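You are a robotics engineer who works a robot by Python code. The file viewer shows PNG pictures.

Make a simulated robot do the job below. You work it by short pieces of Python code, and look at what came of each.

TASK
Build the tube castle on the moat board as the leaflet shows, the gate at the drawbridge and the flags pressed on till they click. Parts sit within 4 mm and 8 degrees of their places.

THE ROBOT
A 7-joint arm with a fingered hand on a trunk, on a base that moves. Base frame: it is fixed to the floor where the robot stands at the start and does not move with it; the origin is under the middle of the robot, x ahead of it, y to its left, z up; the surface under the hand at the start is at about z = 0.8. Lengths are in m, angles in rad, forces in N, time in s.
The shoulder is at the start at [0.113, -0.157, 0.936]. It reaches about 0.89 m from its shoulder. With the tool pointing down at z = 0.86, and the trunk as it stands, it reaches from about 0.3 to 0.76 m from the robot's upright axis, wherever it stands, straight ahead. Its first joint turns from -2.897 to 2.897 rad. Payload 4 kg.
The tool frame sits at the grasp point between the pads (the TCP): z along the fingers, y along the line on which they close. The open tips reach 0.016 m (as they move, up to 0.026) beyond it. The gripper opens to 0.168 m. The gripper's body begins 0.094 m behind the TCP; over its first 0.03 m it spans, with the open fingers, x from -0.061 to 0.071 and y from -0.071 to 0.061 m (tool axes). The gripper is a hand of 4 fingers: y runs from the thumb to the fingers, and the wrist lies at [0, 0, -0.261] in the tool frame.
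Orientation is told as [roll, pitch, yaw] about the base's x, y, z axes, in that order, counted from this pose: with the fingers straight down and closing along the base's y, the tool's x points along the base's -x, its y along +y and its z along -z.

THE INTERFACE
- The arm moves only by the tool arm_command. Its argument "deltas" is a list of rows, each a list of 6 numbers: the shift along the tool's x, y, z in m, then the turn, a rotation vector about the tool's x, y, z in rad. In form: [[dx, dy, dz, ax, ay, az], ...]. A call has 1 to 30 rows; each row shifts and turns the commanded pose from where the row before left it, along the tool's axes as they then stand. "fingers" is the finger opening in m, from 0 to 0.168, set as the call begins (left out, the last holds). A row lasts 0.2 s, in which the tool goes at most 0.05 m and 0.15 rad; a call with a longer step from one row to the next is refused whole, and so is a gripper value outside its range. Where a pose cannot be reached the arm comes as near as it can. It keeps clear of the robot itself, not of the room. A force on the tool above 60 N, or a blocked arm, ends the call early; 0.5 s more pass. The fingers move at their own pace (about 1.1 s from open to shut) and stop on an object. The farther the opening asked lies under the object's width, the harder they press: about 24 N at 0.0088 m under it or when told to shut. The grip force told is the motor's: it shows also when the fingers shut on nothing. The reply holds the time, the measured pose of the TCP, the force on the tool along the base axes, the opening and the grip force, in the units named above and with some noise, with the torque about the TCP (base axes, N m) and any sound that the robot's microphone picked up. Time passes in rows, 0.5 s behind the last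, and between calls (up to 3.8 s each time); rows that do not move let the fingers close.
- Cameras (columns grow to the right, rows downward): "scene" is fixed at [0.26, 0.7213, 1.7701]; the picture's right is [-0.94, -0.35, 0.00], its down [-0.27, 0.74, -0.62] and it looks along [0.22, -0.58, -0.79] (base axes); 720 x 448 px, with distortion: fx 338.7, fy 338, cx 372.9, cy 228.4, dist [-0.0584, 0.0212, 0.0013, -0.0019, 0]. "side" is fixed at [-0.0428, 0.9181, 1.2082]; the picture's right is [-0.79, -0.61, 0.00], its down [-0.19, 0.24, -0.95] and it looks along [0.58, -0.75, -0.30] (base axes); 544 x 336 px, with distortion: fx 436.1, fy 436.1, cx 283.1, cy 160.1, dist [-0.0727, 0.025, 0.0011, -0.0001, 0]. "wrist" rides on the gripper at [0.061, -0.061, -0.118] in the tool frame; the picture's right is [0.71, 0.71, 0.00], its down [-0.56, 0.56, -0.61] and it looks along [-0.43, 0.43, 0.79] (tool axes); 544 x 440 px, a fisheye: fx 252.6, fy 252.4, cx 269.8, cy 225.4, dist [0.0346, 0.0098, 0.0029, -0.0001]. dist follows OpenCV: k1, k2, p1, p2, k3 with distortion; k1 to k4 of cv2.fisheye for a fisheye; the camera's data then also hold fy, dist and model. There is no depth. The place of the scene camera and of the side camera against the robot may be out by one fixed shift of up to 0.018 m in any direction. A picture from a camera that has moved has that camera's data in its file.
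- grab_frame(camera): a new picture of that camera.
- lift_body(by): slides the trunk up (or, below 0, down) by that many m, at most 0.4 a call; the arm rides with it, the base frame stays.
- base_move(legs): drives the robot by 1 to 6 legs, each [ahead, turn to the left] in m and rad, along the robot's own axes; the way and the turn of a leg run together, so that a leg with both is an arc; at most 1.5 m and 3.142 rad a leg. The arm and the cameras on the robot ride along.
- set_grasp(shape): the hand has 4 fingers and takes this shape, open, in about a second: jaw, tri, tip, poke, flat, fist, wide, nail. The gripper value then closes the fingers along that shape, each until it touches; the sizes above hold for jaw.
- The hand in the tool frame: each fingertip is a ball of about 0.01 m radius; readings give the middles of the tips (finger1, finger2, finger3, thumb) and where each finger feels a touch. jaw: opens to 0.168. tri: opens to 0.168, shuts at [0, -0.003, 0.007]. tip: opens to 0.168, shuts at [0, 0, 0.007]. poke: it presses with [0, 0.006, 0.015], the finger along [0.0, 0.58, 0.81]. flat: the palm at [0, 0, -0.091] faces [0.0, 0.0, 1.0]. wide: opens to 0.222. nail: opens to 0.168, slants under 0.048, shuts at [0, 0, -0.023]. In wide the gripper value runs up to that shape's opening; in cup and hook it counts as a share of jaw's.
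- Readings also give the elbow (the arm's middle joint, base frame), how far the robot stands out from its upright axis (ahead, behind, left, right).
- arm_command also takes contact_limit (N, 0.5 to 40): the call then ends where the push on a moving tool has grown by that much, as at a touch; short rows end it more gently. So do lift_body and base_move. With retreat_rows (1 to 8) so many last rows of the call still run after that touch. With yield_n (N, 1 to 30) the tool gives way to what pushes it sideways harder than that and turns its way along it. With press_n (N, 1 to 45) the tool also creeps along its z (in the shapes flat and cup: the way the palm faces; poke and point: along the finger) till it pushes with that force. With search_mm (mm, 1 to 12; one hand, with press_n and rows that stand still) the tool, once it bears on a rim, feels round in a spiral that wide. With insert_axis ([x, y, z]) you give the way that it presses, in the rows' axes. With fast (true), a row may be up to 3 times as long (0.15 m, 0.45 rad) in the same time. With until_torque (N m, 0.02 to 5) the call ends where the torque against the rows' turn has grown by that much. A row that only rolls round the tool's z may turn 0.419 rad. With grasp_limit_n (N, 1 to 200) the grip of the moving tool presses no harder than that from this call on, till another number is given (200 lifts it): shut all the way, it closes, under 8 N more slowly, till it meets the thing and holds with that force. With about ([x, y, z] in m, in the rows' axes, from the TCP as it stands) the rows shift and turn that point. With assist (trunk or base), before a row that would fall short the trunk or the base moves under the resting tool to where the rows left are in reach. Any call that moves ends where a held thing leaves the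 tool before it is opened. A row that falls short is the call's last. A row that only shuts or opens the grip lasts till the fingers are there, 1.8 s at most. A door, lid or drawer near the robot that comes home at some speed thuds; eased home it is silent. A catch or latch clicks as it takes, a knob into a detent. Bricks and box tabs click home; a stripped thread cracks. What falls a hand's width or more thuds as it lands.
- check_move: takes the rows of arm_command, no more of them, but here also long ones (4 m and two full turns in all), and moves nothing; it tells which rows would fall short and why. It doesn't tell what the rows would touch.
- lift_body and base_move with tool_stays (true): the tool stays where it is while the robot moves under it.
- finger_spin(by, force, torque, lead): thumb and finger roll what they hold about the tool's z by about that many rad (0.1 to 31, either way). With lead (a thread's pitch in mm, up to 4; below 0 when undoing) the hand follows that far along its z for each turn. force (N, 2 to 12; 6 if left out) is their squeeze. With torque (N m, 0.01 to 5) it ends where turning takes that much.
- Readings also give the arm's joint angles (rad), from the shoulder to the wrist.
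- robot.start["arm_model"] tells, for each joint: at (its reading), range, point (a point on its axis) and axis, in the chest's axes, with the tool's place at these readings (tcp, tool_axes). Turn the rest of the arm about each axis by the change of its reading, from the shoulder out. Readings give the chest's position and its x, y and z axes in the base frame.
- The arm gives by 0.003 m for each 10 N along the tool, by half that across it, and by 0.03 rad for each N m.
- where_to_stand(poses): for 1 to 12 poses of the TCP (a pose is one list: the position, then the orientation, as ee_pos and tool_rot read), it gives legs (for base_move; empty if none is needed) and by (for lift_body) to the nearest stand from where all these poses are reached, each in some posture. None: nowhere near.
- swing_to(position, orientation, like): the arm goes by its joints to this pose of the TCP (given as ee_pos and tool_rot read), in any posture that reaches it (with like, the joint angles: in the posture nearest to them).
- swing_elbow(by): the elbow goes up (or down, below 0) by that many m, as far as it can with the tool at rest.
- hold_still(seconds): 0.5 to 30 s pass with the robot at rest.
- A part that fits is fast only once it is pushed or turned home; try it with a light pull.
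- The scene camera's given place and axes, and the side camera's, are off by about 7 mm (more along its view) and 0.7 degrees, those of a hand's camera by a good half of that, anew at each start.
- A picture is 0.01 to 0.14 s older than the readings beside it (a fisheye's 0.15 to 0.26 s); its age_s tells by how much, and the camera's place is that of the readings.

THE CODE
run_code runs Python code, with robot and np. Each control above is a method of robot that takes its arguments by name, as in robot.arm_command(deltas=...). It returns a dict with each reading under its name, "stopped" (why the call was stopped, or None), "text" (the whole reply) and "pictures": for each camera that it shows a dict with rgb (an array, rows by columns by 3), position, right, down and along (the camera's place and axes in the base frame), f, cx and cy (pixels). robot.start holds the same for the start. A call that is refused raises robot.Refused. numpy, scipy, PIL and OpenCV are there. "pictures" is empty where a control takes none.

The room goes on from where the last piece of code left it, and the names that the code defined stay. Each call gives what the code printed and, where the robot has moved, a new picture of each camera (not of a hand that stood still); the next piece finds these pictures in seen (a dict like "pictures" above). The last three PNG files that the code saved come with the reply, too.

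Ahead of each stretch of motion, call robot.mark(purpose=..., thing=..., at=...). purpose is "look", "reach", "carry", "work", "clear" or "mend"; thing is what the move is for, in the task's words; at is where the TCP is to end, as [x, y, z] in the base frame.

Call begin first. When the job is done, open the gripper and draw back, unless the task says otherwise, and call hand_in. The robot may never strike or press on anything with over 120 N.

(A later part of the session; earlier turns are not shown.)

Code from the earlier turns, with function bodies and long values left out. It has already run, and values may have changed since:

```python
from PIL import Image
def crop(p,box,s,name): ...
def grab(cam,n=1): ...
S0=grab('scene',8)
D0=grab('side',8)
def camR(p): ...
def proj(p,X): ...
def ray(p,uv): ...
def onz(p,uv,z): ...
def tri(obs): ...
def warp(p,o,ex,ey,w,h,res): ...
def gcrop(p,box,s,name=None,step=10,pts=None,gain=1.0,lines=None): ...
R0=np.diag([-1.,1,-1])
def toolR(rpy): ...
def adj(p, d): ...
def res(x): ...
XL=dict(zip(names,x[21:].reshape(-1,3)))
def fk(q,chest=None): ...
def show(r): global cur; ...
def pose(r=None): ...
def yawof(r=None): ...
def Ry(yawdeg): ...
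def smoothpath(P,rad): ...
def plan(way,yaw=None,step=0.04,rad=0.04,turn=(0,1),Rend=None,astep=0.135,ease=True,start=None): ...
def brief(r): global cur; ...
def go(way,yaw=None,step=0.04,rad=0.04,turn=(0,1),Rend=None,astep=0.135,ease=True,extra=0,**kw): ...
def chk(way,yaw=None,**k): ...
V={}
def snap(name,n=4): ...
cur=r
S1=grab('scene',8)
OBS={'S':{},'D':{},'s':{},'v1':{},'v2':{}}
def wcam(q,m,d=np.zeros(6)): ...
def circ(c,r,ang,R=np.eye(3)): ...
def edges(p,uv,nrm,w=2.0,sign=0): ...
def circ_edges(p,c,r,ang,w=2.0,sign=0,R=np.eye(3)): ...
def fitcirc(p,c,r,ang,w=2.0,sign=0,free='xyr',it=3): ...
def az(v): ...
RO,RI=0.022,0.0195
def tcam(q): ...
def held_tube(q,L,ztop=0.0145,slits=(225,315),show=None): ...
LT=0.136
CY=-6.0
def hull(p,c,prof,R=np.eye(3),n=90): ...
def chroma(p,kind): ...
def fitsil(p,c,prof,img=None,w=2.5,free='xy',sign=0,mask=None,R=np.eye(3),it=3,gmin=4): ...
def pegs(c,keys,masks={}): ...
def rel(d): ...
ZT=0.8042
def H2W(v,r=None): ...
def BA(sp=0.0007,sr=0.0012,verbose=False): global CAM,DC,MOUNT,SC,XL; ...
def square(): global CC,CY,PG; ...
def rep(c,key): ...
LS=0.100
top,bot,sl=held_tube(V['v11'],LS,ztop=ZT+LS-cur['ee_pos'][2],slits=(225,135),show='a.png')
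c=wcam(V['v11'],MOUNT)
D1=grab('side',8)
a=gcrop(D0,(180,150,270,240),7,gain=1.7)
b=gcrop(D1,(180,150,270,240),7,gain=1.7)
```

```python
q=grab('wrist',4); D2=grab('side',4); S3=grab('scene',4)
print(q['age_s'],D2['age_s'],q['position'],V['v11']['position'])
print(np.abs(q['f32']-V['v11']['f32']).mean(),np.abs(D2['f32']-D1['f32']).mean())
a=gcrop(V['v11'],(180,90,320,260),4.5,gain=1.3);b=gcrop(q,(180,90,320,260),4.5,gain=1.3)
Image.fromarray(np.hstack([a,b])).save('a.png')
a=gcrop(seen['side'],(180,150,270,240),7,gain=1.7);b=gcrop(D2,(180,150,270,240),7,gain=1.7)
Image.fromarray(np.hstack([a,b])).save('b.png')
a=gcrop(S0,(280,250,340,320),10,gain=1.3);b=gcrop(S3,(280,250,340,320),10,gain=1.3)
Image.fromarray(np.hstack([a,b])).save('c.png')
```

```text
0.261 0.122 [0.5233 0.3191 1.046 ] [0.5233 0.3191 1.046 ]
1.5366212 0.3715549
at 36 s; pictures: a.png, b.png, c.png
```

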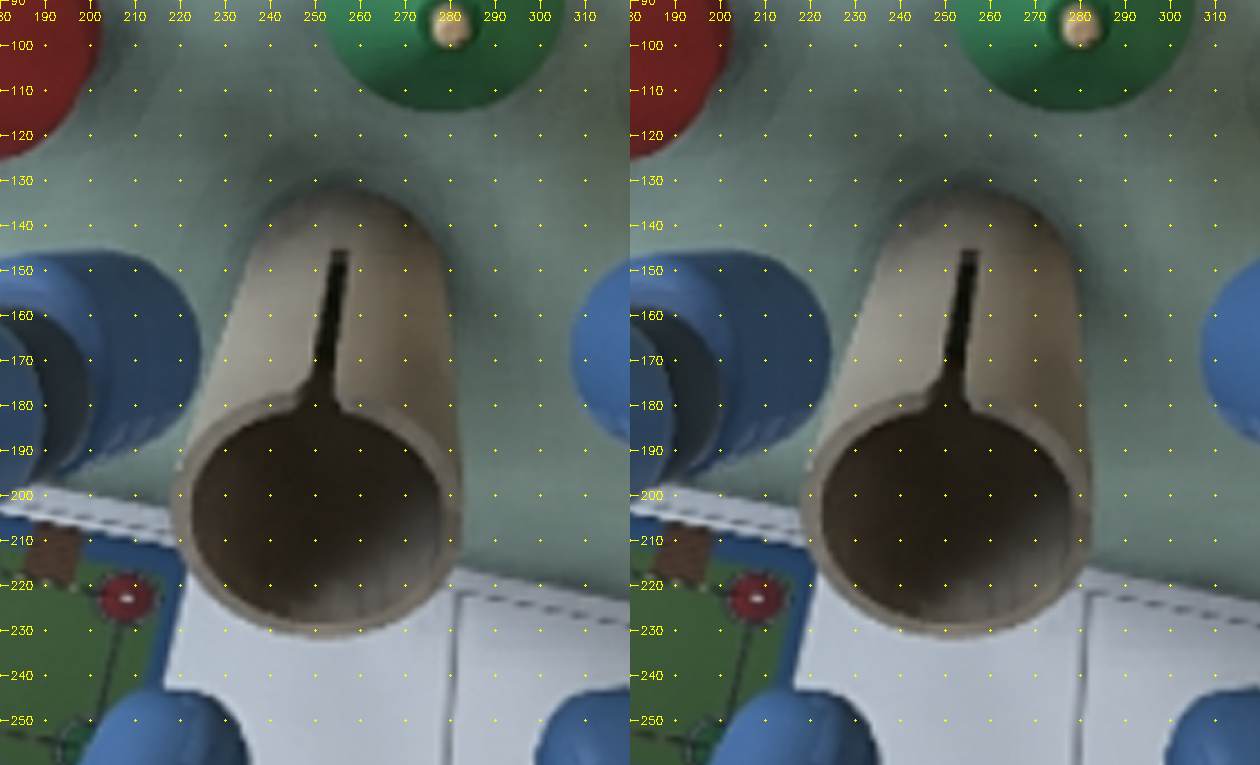

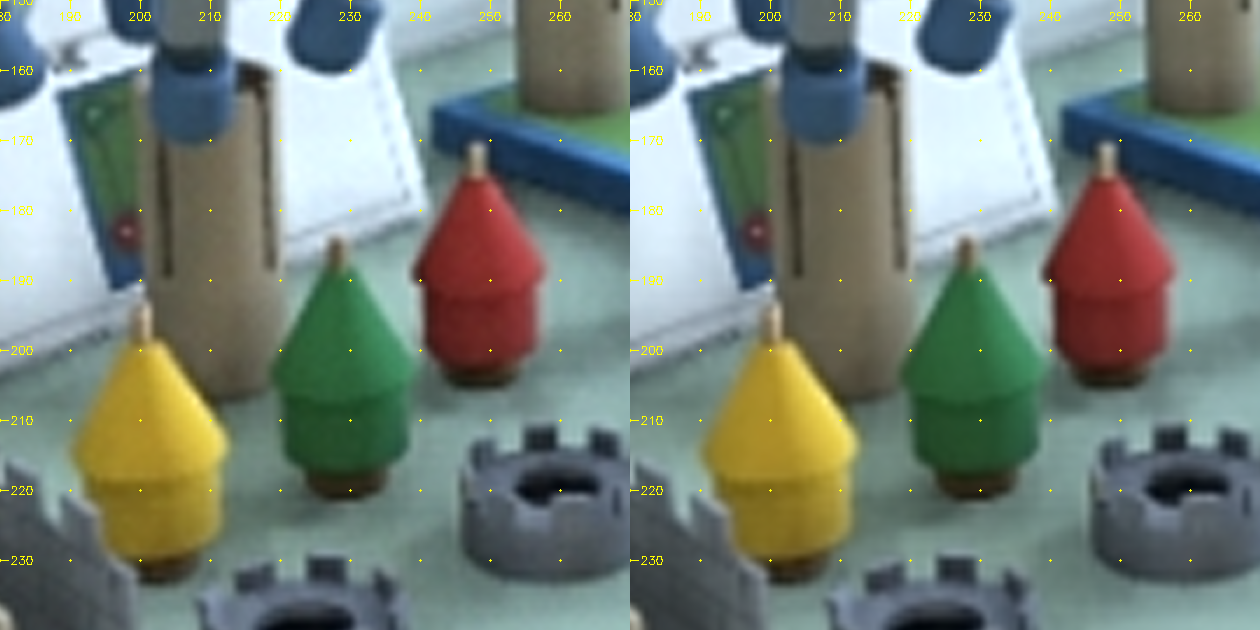

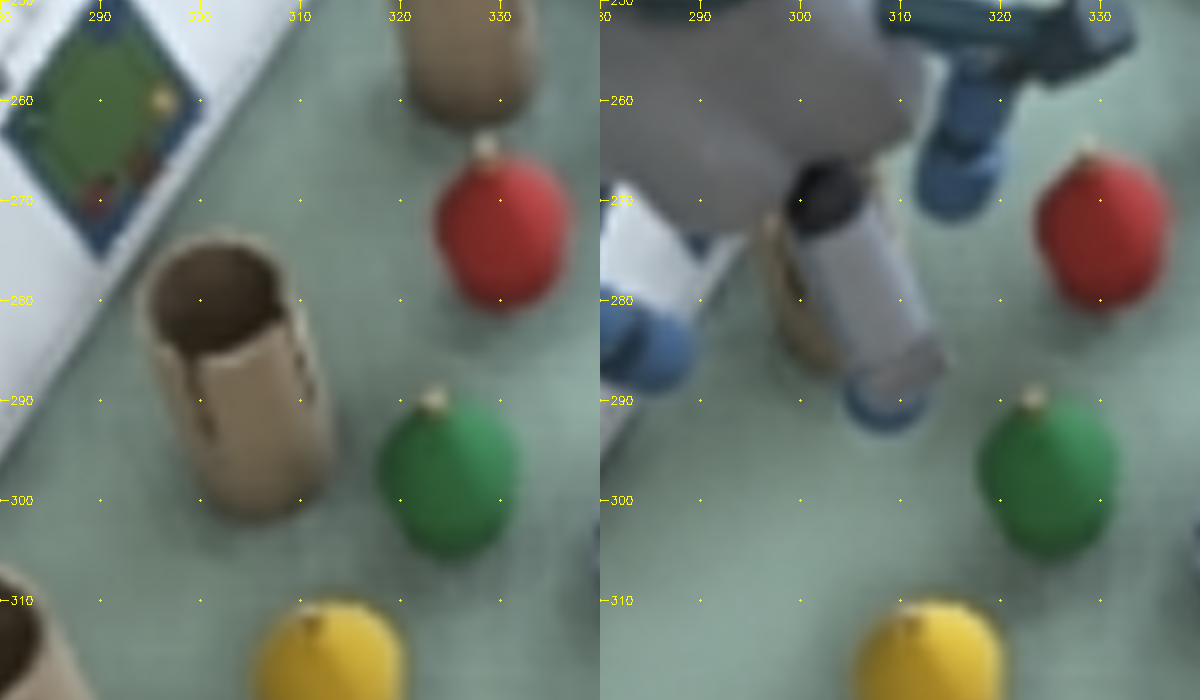

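```python
brief(robot.hold_still(seconds=1.0))
snap('v12'); D2=grab('side',4); S3=grab('scene',4)
gcrop(V['v12'],(0,0,544,340),2.6,'a.png',gain=1.3,step=20)
gcrop(D2,(180,120,300,240),7,'b.png',gain=1.7)
```

```text
t 36.5 pos [0.609, 0.3337, 0.9287] rot [-0.002, 0.001, -0.601] (-34.4) F [-1.3, -0.1, -0.6] T [0.01, -0.01, 0.02] w 0.0718 0.1 q [1.002, 0.192, 0.213, 2.005, 0.0, 0.925, -0.644] STOP: None
    mean force: [-0.08, 0.1, 0.18]
at 37 s; pictures: scene, wrist, side, a.png, b.png
```

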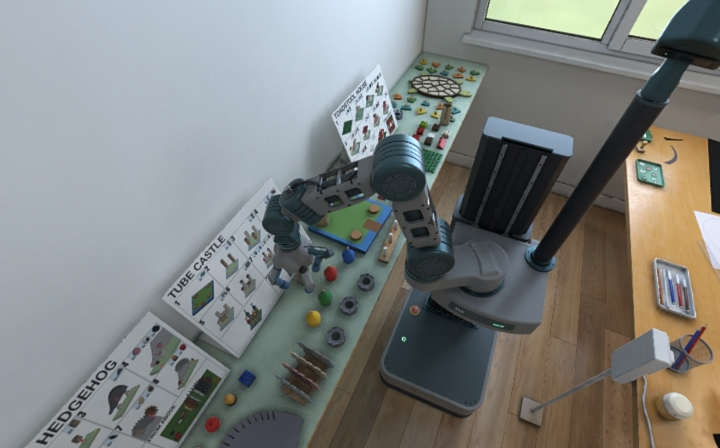

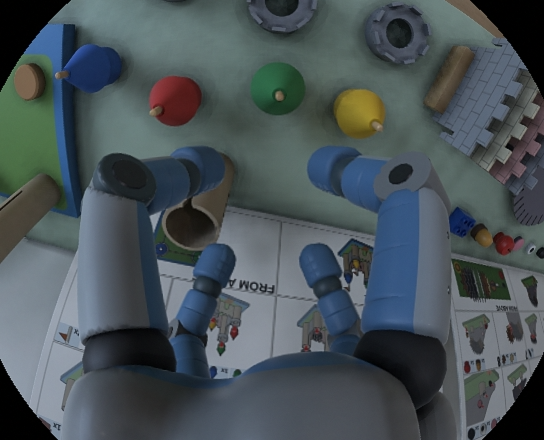

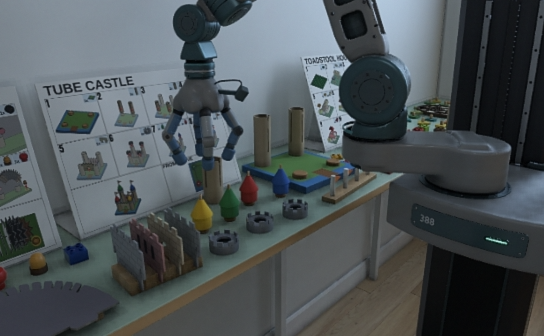

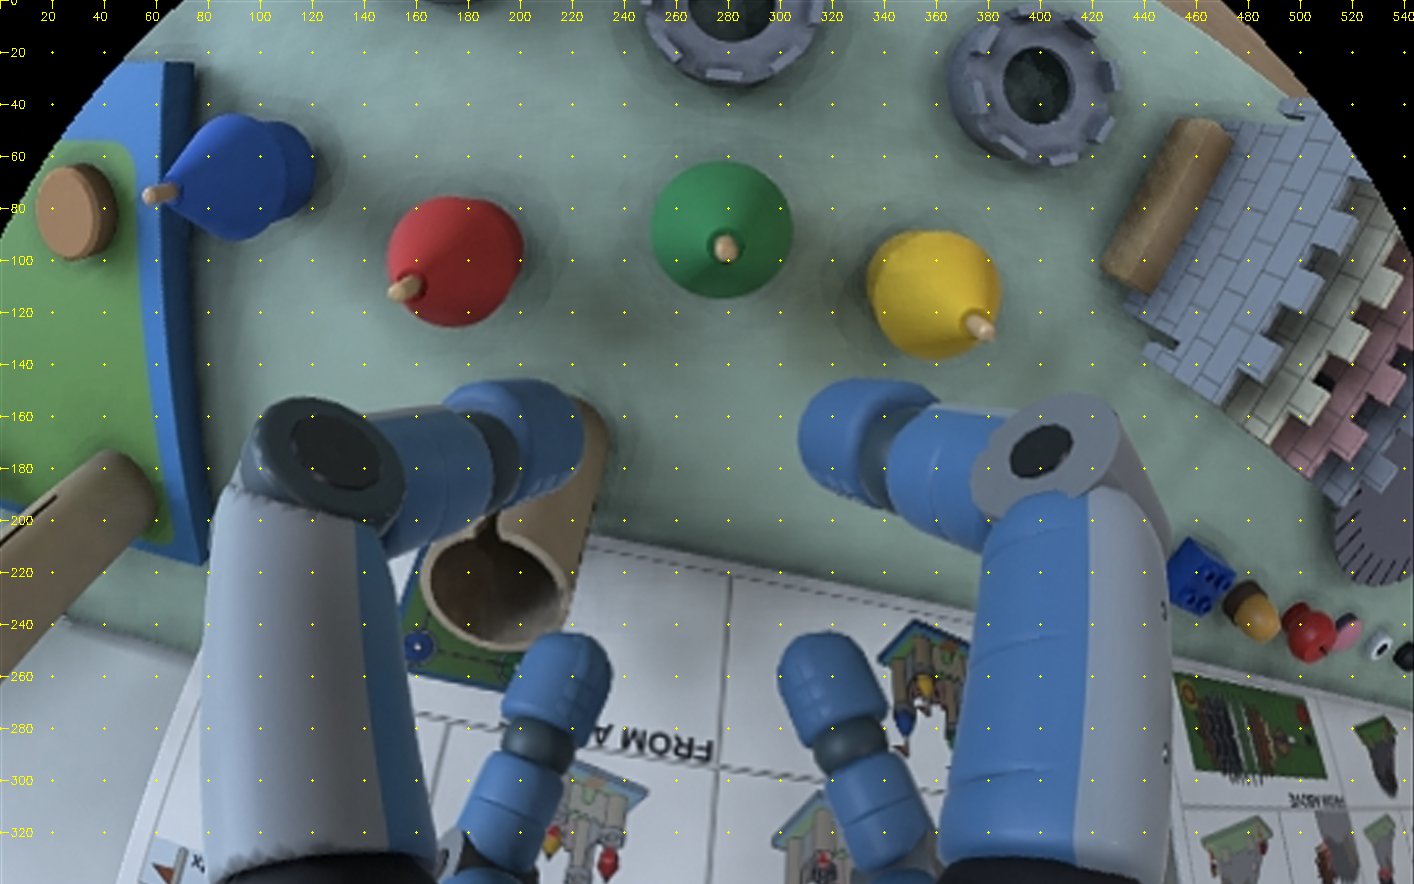

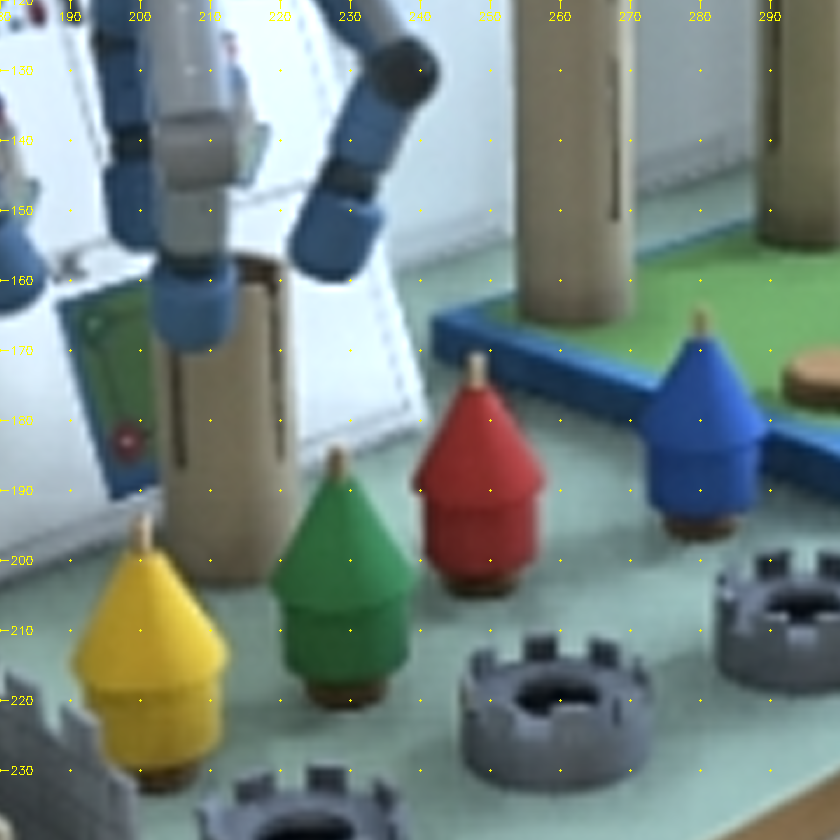

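```python
c=wcam(V['v12'],MOUNT)
f=fitcirc(c,onz(c,(190.5,227.5),0.904),RO,np.r_[-100:80:5],w=2,free='xy'); print(f[:3]); tB=f[0]
print(tri([(c,(190.5,227.5)),(DC,(211.3,158.7))]))
print('slit',az(onz(c,(186,202.5),0.904)-tB))
# knuckle geometry from the side camera, in the thumb's plane
p,R=pose(); RH=R@R0
def onplane(cam,uv,p0,n):
    r=ray(cam,uv)[0]; return cam['position']+r*((p0-cam['position'])@n)/(r@n)
for name,uv,off in(('knuckle centre',(238,130.5),-0.011),('knuckle outer',(242.6,130.5),-0.006),('tip bottom',(227.5,160.2),0)):
    X=onplane(DC,uv,p+RH@[off,0,0],RH[:,0]); print(name,RH.T@(X-p))
for k in('aFR','aBR','aBL'): print(k,XL[k])
gcrop(D2,(150,40,270,180),8,'b.png',gain=1.5)
```

```text
(array([0.6409, 0.2825, 0.904 ]), 0.022, 0.2249131649508535)
(array([0.6437, 0.2821, 0.9037]), [0.6, 0.6])
slit 190.77576601942044
knuckle centre [-0.011  -0.0706  0.0522]
knuckle outer [-0.006  -0.0813  0.0502]
tip bottom [ 0.     -0.0481 -0.013 ]
aFR [0.6835 0.2301 0.8195]
aBR [0.7072 0.2291 0.8826]
aBL [0.7101 0.2944 0.8837]
at 37 s; pictures: b.png
```

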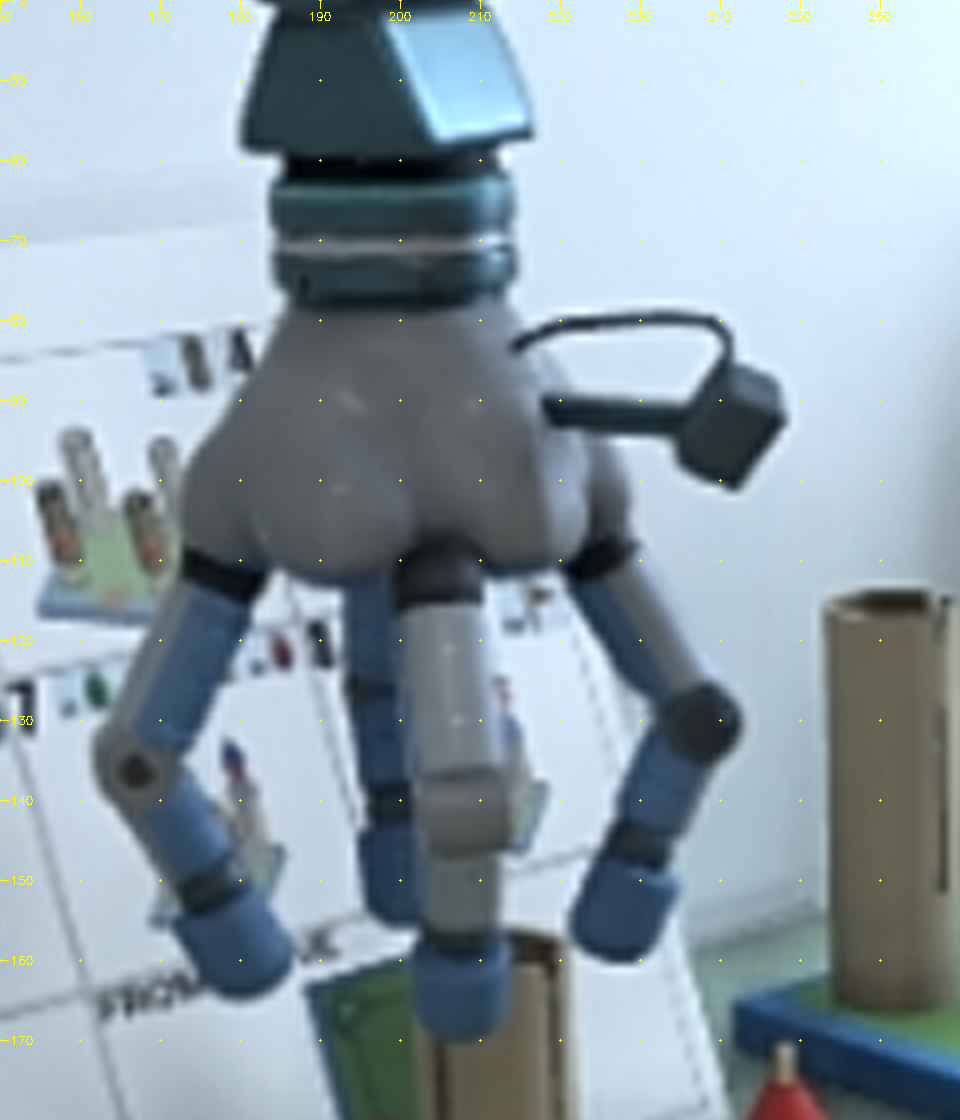

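```python
robot.mark(purpose='reach',thing='short tube',at=[0.642,0.282,0.889])
go([[0.642,0.2823,0.934],[0.642,0.2823,0.915]],-35,step=0.025,rad=0.01,fingers=0.064,extra=1)
snap('v13')
top,bot,sl=held_tube(V['v13'],LS,ztop=ZT+LS-cur['ee_pos'][2],slits=(225,135),show='a.png')
print(H2W(top),H2W(bot))
```

```text
t 37.9 pos [0.6411, 0.281, 0.9144] rot [-0.003, 0.001, -0.611] (-35.0) F [0.1, -0.3, -0.1] T [0.03, 0.04, -0.01] w 0.0643 0.0 q [1.1, 0.218, 0.286, 1.958, 0.002, 0.899, -0.761] STOP: None
    joints allow a turn about the tool's z of: [3.84, -2.443]
top [-0.0032 -0.0012 -0.0062] 0.16 bot [-0.001  -0.0003 -0.1062] 0.17 slit [223.2 223.1 223.  222.8 222.9 222.9 222.5 222.1] width 2.8143434188408563
[0.6378 0.2819 0.9082] [0.6399 0.2812 0.8082]
at 38 s; pictures: scene, wrist, side, a.png
```

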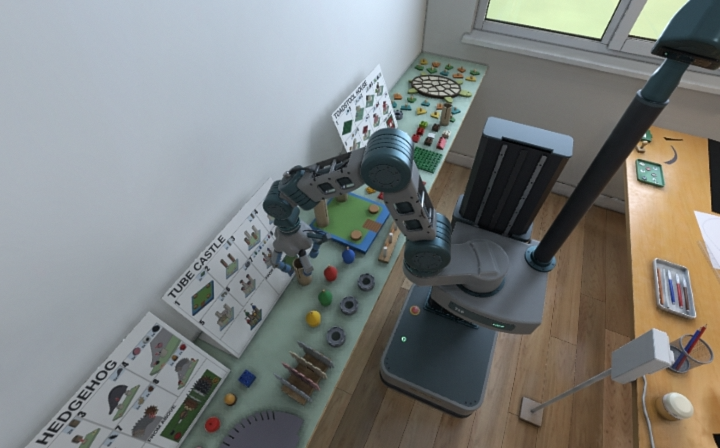

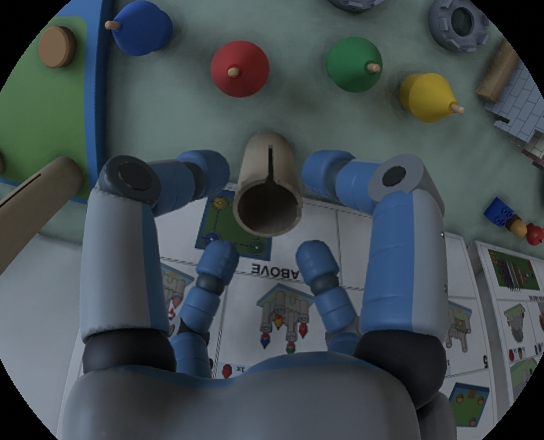

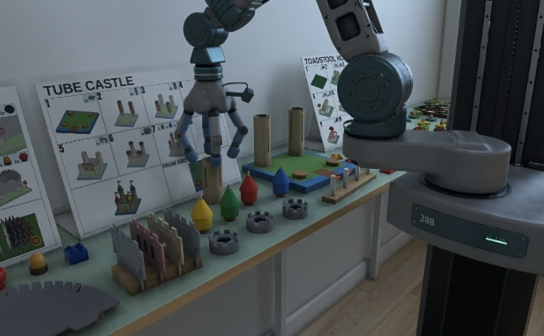

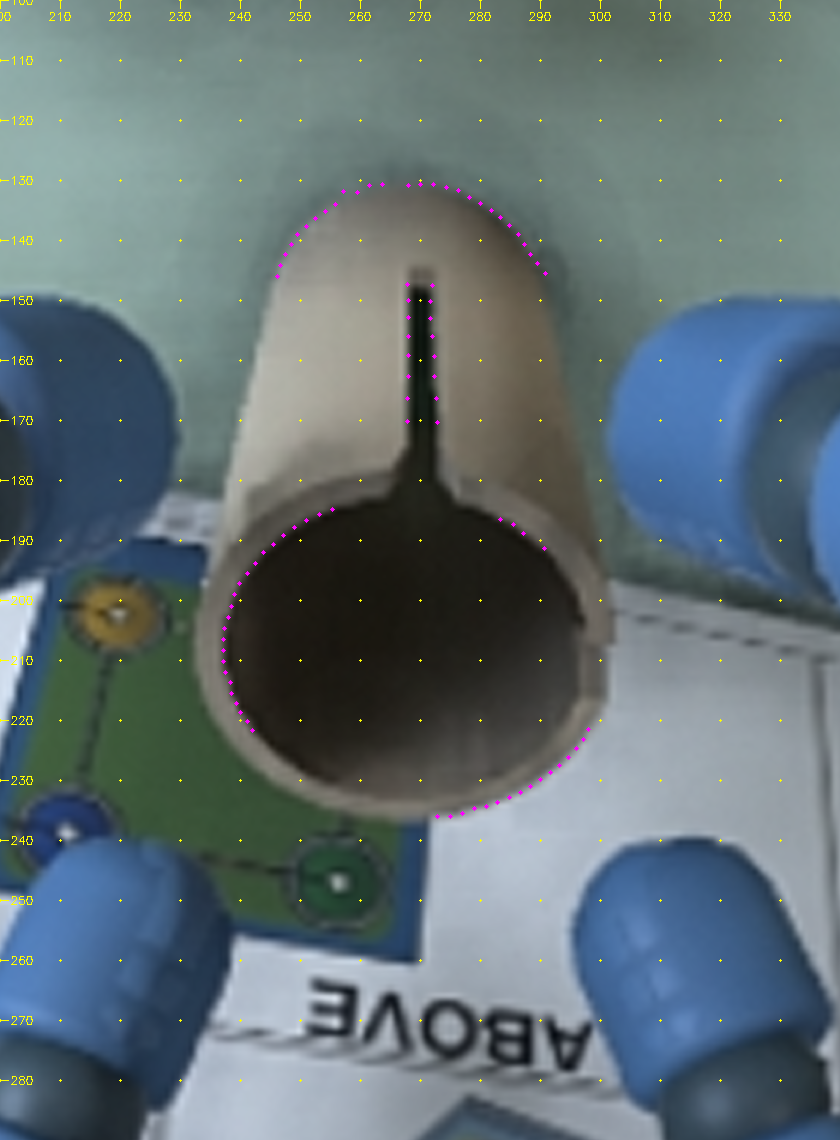

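```python
go([[0.6415,0.2815,0.889]],step=0.015)
r=brief(robot.arm_command(deltas=[[0]*6],fingers=0.03,grasp_limit_n=10))
snap('v14')
top,bot,sl=held_tube(V['v14'],LS,ztop=ZT+LS-cur['ee_pos'][2],slits=(225,135))
assert 0.04<cur['gripper_width']<0.047
robot.mark(purpose='carry',thing='short tube',at=[0.535,-0.0585,0.908])
zh=cur['ee_pos'][2]-ZT+0.8329+0.010
go([rel([0,0,0.04]),[0.62,0.25,0.99],[0.545,-0.03,0.985],[0.535,-0.0585,0.96],[0.535,-0.0585,zh]],90+CY-sl,turn=(0.2,0.9),rad=[0.02,0.04,0.04,0.02],extra=1)
snap('v15')
top,bot,sl=held_tube(V['v15'],LS,slits=(225,135),show='a.png')
gcrop(V['v15'],(0,0,544,300),2.6,'b.png',gain=1.3,step=20)
```

```text
t 39.0 pos [0.6415, 0.2835, 0.8906] rot [0.006, -0.004, -0.621] (-35.6) F [-0.1, 0.9, -1.1] T [0.02, -0.02, 0.0] w 0.0641 0.0 q [1.094, 0.223, 0.335, 1.991, 0.0, 0.808, -0.752] STOP: None
    joints allow a turn about the tool's z of: [3.84, -2.443]
t 40.2 pos [0.6416, 0.2836, 0.8904] rot [0.006, -0.004, -0.621] (-35.6) F [-0.1, 0.2, 0.8] T [0.01, 0.0, -0.01] w 0.0425 10.1 q [1.094, 0.223, 0.337, 1.991, 0.0, 0.808, -0.752] STOP: None
    mean force: [-0.09, -0.29, 0.05]
    touch: [[0.022, 0.0014, 0.0062], [-0.0001, 0.0216, 0.0062], [-0.0222, 0.001, 0.0055], [0.0003, -0.0215, 0.0057]]
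    joints allow a turn about the tool's z of: [3.84, -2.443]
top [0.0012 0.0008 0.0148] 0.07 bot [ 0.0008 -0.     -0.0852] 0.17 slit [220.9 220.4 220.8 220.6 220.6 220.5 220.6 220.4] width 3.095777760724942
t 44.3 pos [0.5383, -0.0613, 0.9304] rot [0.0, -0.001, -2.381] (-136.4) F [0.0, -0.2, -0.5] T [0.02, -0.01, -0.01] w 0.0432 9.5 q [1.489, 0.766, 0.11, 2.136, 0.002, 0.895, 0.07] STOP: None
    touch: [[0.0221, 0.0007, 0.0057], [-0.0002, 0.022, 0.0065], [-0.0224, 0.0003, 0.006], [0.0, -0.0223, 0.0067]]
    joints allow a turn about the tool's z of: [2.967, -3.316]
top [0.0016 0.0012 0.0146] 0.07 bot [ 0.0006 -0.0005 -0.0854] 0.17 slit [220.8 220.5 220.5 220.2 220. ] width 3.001966313430247
at 44 s; pictures: scene, wrist, side, a.png, b.png
```

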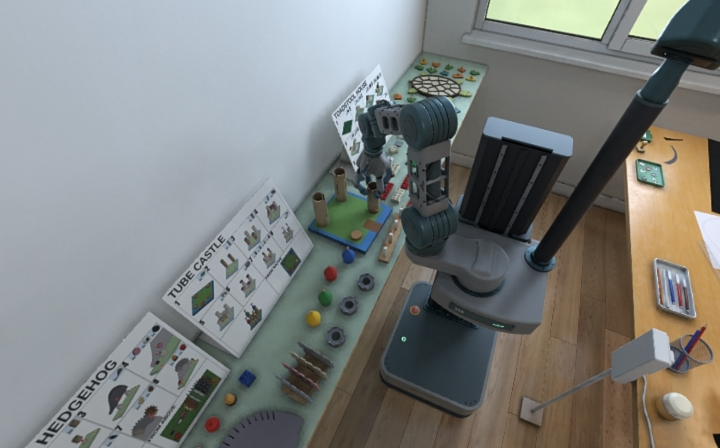

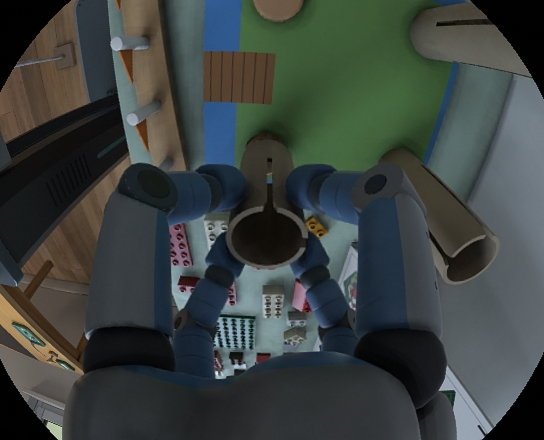

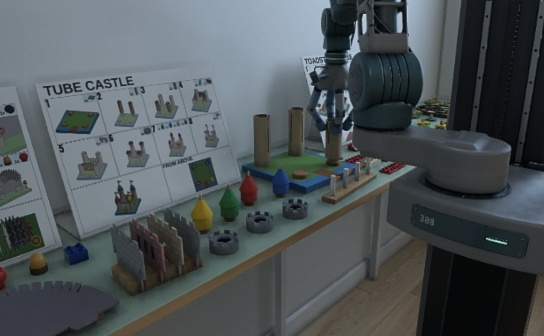

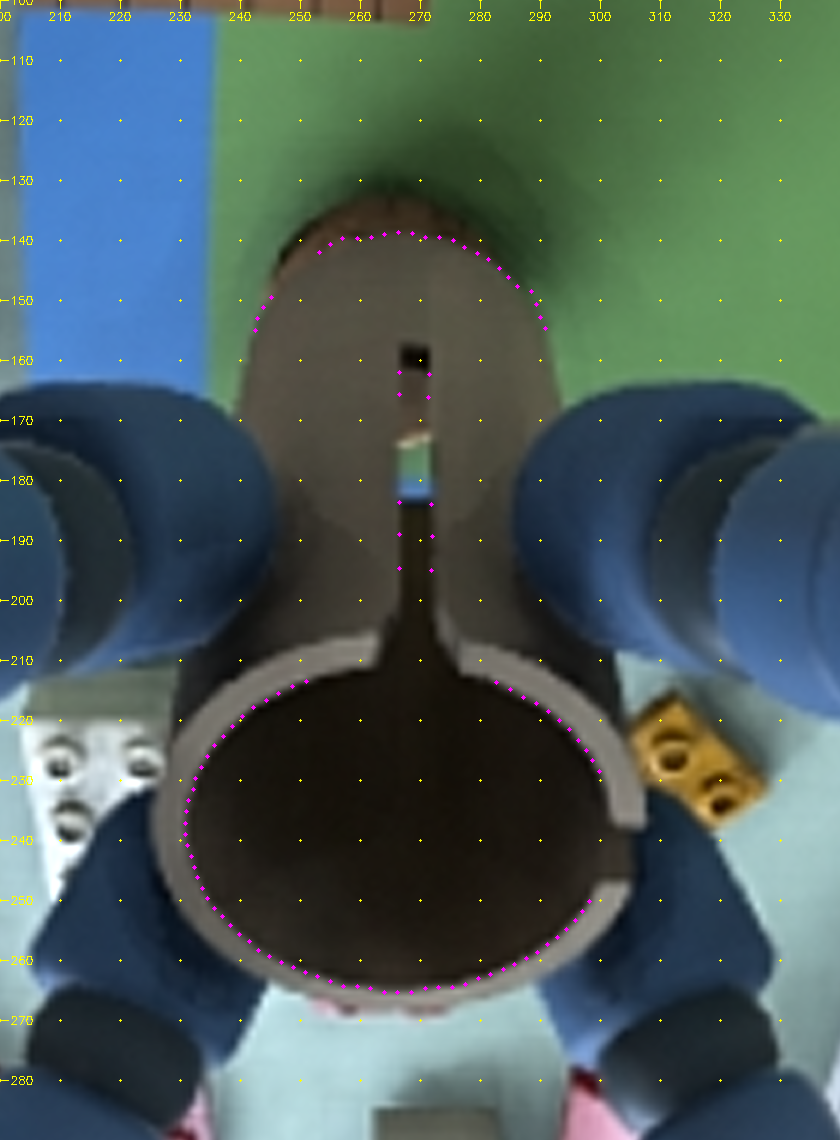

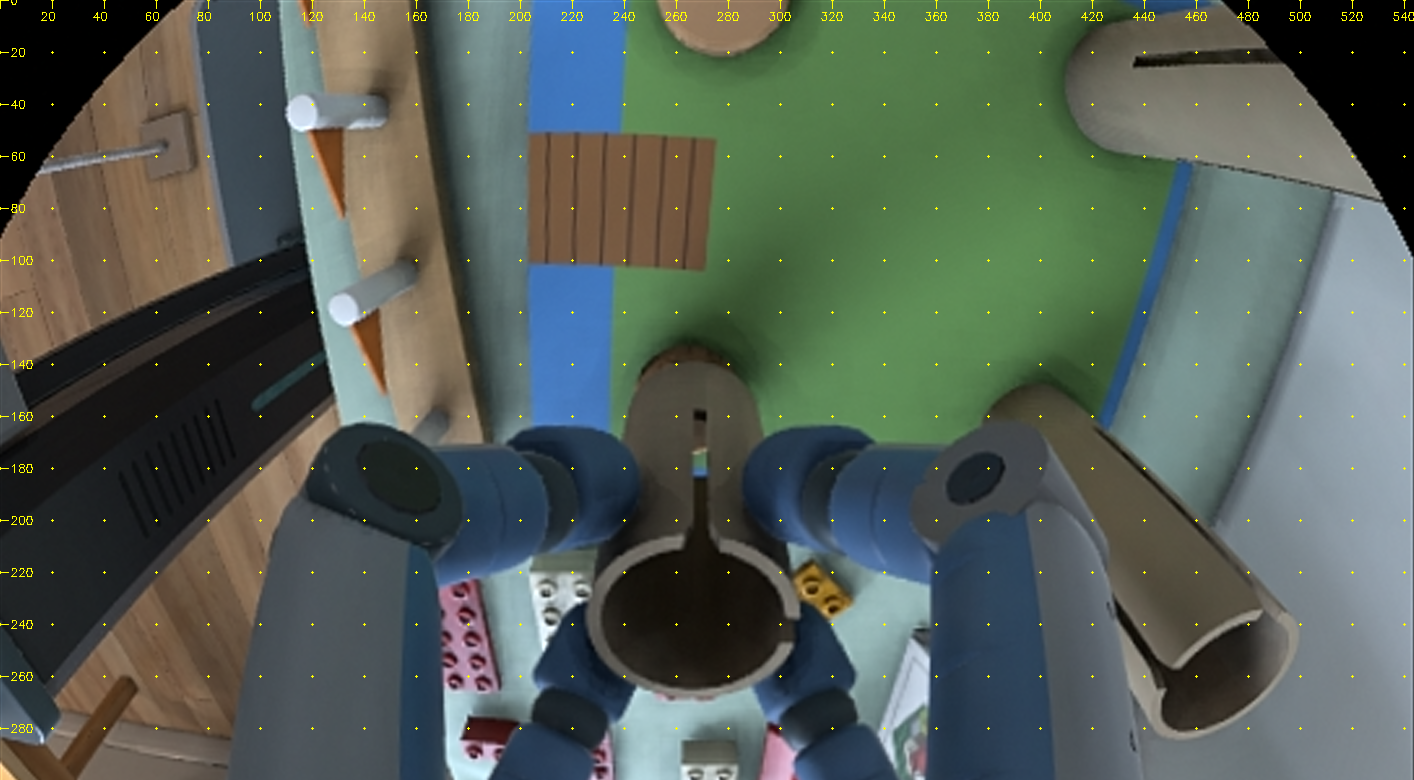

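```python
OBS['v15']=dict(dFL=(203.2,50.6),dBL=(275.3,53.2),dBR=(271,103.7),dFR=(203.5,101.5),f3=(115.7,43.3),f2=(132.2,119.2))
OBS['v12']=dict(green=(279,96),red=(151.8,112.8),yellow=(379.3,127.6),blue=(57,75.2),r3=(398.5,32.7),cFL=(62.5,23.5),pFL=(25,82.7))
del OBS['v9']
BA(verbose=True); square()
top,bot,sl=held_tube(V['v15'],LS,slits=(225,135))
d=rep(CAM['v15'],'FR'); print(d)
```

```text
cost 61.678871687684776 mount [ 0.0029 -0.0013 -0.0009 -0.0001  0.0038 -0.0004]
s [-0.0006  0.0004  0.0004  0.0004 -0.0001  0.0005]
v1 [-0.0005 -0.0007  0.0001 -0.001   0.0002  0.    ]
v2 [ 0.0004 -0.0001  0.001  -0.0007  0.0012 -0.0004]
v4 [-0.0006 -0.0012 -0.0004  0.0001 -0.      0.0012]
v5 [ 0.0008  0.0008 -0.0005  0.0002 -0.0006  0.0001]
v15 [ 0.0003  0.0002 -0.0005 -0.0002 -0.0002 -0.0006]
v12 [ 0.0002  0.0002  0.0002  0.0006 -0.0001 -0.0007]
pFR [ 0.5351 -0.0585  0.8348] S[ 0.1 -0. ] D[0.1 0.7] s[0.1 0.4] v1[ 0.3 -0.3] v2[-0.5  0.1] v4[0.5 0.1] v5[-0.1  0.1]
pFL [0.5494 0.0757 0.8347] S[0.1 0.2] D[0.1 0.1] s[0.2 0.4] v1[-0.1 -0.1] v2[-0.2  0.2] v4[-0.3  0.1] v5[0.6 0.4] v12[ 0.1 -0.6]
pBR [ 0.6691 -0.0734  0.8348] S[ 0.1 -0.2] D[0.3 0.2] s[-0.3  0.3] v1[-0.1 -0.3] v4[0.7 0.4] v5[ 0.  -0.3]
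pBL [0.6827 0.0609 0.8348] S[ 0.2 -0.2] s[-0.1 -0.3] v2[0.2 0. ]
cFR [ 0.4754 -0.0939  0.824 ] S[-0.1 -0.1] s[-0.   0.3] v2[-0.2  0.2] v4[-0.1 -0.4]
cFL [0.4973 0.1232 0.8241] S[0.2 0.2] D[ 0.2 -0.2] s[0.3 0.5] v1[-1.1  0.3] v2[-0.5 -0.4] v4[ 0.  -0.1] v12[0.3 0.3]
cBR [ 0.7023 -0.1184  0.8241] S[0.  0.7] s[-0.   0.2] v1[-0.3 -0.2] v4[0.1 0. ]
cBL [0.7253 0.0985 0.8241] S[-0.1 -0.4] D[-0.1 -0.1] s[0.  0.1] v2[-0.  -0.1]
f1 [ 0.4357 -0.0663  0.8638] S[-0.1  0.1] D[ 0.  -0.2] s[ 0. -0.]
f2 [ 0.4343 -0.0074  0.8639] S[ 0.  -0.1] D[-0.1 -0.2] s[-0.1 -0.2] v2[-0.  -0.1] v15[ 0.  -0.1]
f3 [0.433  0.0526 0.8639] S[ 0.1 -0.1] D[-0.   0.1] s[-0. -0.] v2[-0.1 -0.1] v15[ 0.1 -0.1]
f4 [0.4317 0.1128 0.8638] S[0.1 0. ] D[0.  0.1] s[0.1 0.2] v1[-0.1 -0. ]
blue [0.5397 0.1665 0.8833] S[-0.1  0.1] D[0.1 0.1] s[ 0.3 -0.4] v1[ 0.  -0.1] v2[0.2 0.1] v4[0.1 0.1] v12[-0.5 -0.1]
red [0.5664 0.2467 0.8833] S[0.2 0.4] D[-0.2 -0.1] s[ 0.  -0.1] v1[-0.1  0.2] v2[0.5 0.3] v4[-0.2 -0.2] v5[-0.1 -0.2] v12[-0.  0.]
green [0.5448 0.3295 0.8833] S[-0.1  0.1] D[ 0.1 -0.2] v1[0.3 0.1] v2[-0.1  0.1] v4[ 0.  -0.2] v12[-0.   0.2]
yellow [0.5489 0.4011 0.8833] S[-0.3 -0.4] D[-0.3  0. ] v1[-0.  -0.3] v2[ 0.  -0.1] v4[-0.   0.2] v12[ 0.  -0.1]
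r1 [0.4543 0.2262 0.8216] S[ 0.1 -0. ] D[-0.4  0.3] v1[-0.1 -0.1]
r2 [0.4728 0.3192 0.8215] S[0.1 0. ] D[-0.1 -0.2] v1[ 0. -0.]
r3 [0.4704 0.4211 0.8215] S[ 0.2 -0.2] D[0.3 0.1] v1[-0.   0.1] v12[0.1 0.1]
rackFL [0.4763 0.6125 0.8052] S[ 0.1 -0.1] D[-0.1  0. ]
rackBLt [0.5449 0.6019 0.8255] S[-0.2  0.1] D[ 0.1 -0. ]
gpBL [ 0.5076 -0.3667  0.8065] S[-0.1 -0.1] D[-0.3 -0.1] s[ 0.1 -0.2]
dFR [ 0.4837 -0.0071  0.8241] S[ 0.4 -0. ] s[-0.2 -0.6] v1[-0.3  0.7] v2[-0.1  0.2] v4[-0.1 -0.1] v15[-0.3 -0.5]
dFL [0.4885 0.0365 0.8242] S[-0.1  0.7] s[0.4 0.2] v1[ 0.1 -0.3] v2[ 0.  -0.3] v4[-0.1  0.3] v15[0.2 0.1]
dBR [ 0.5427 -0.0135  0.8243] S[-0.6 -0.4] s[-0.1 -0.4] v1[-0.1  0.4] v2[ 0.3 -0.1] v4[-0.  -0.2] v5[ 0.2 -0. ] v15[-0.   0.3]
dBL [0.5472 0.0303 0.8245] S[-0.6  0.1] s[-0.2 -0.3] v1[0.4 0. ] v2[0.4 0.1] v4[ 0.  -0.1] v5[-0.3  0. ] v15[-0.  0.]
aFR [0.6827 0.2296 0.821 ] v1[-0.1 -0.2] v2[ 0.  -0.2] v5[0.1 0.3]
aBR [0.7063 0.2289 0.8839] v1[0.2 0. ] v2[-0.2 -0.3] v4[-0.   0.1] v5[0.1 0.2]
aBL [0.7091 0.2941 0.8849] v1[0.5 0.1] v2[-0.2  0.5] v5[-0.  -0.3]
[0.6091 0.0012 0.8348] -6.135020494858075 0.13471104187661345 {'FR': array([ 0.5349, -0.0586,  0.8348]), 'FL': array([0.5493, 0.0753, 0.8348]), 'BR': array([ 0.6688, -0.073 ,  0.8348]), 'BL': array([0.6832, 0.0609, 0.8348])}
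top [0.0013 0.001  0.015 ] 0.06 bot [ 0.0005 -0.0009 -0.085 ] 0.17 slit [220.8 220.5 220.5 220.4 220. ] width 3.001966313430247
bottom [ 0.5376 -0.0609  0.8449] top [ 0.5383 -0.0627  0.9449] peg [ 0.5349 -0.0586  0.8348] slit az 84.0453445695569
[-0.0027  0.0023 -0.0102]
at 44 s; pictures: none, as the robot has not moved
```

```python
go([rel([d[0],d[1],-0.004]),rel([d[0],d[1],-0.026])],np.degrees(yawof())-0.1,step=0.004,rad=0.002,contact_limit=4)
snap('v16')
top,bot,sl=held_tube(V['v16'],LS,slits=(225,135)); print(sl+np.degrees(yawof()),H2W(bot))
# the far tube and ring, from the scene picture taken while the arm was clear of them
gcrop(S1,(385,90,470,150),14,'a.png',gain=1.3,step=5)
gcrop(S3,(385,90,470,150),14,'b.png',gain=1.3,step=5)
```

```text
t 46.5 pos [0.5349, -0.0582, 0.9075] rot [0.0, 0.001, -2.381] (-136.4) F [-0.6, 1.2, 2.1] T [0.02, -0.03, 0.0] w 0.044 9.3 q [1.482, 0.777, 0.148, 2.178, 0.0, 0.815, 0.068] STOP: stopped in row 8: the force on the tool changed by as much as was asked; the commanded pose now lies on the row's line, as far along as the tool got
    touch: [[0.0219, 0.0007, 0.0058], [0.0005, 0.0223, 0.0058], [-0.0213, 0.0016, 0.0067], [0.0001, -0.0217, 0.0059]]
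    joints allow a turn about the tool's z of: [2.967, -3.316]
    stopped in row 8: the force on the tool changed by as much as was asked; the commanded pose now lies on the row's line, as far along as the tool got
top [0.0011 0.0008 0.0155] 0.08 bot [ 0.0006 -0.0007 -0.0845] 0.16 slit [220.9 220.6 220.6 220.5 220.4 220.4 220.2 220.1] width 3.0488720370775946
84.01624897935099 [ 0.534  -0.0581  0.823 ]
at 46 s; pictures: scene, wrist, side, a.png, b.png
```

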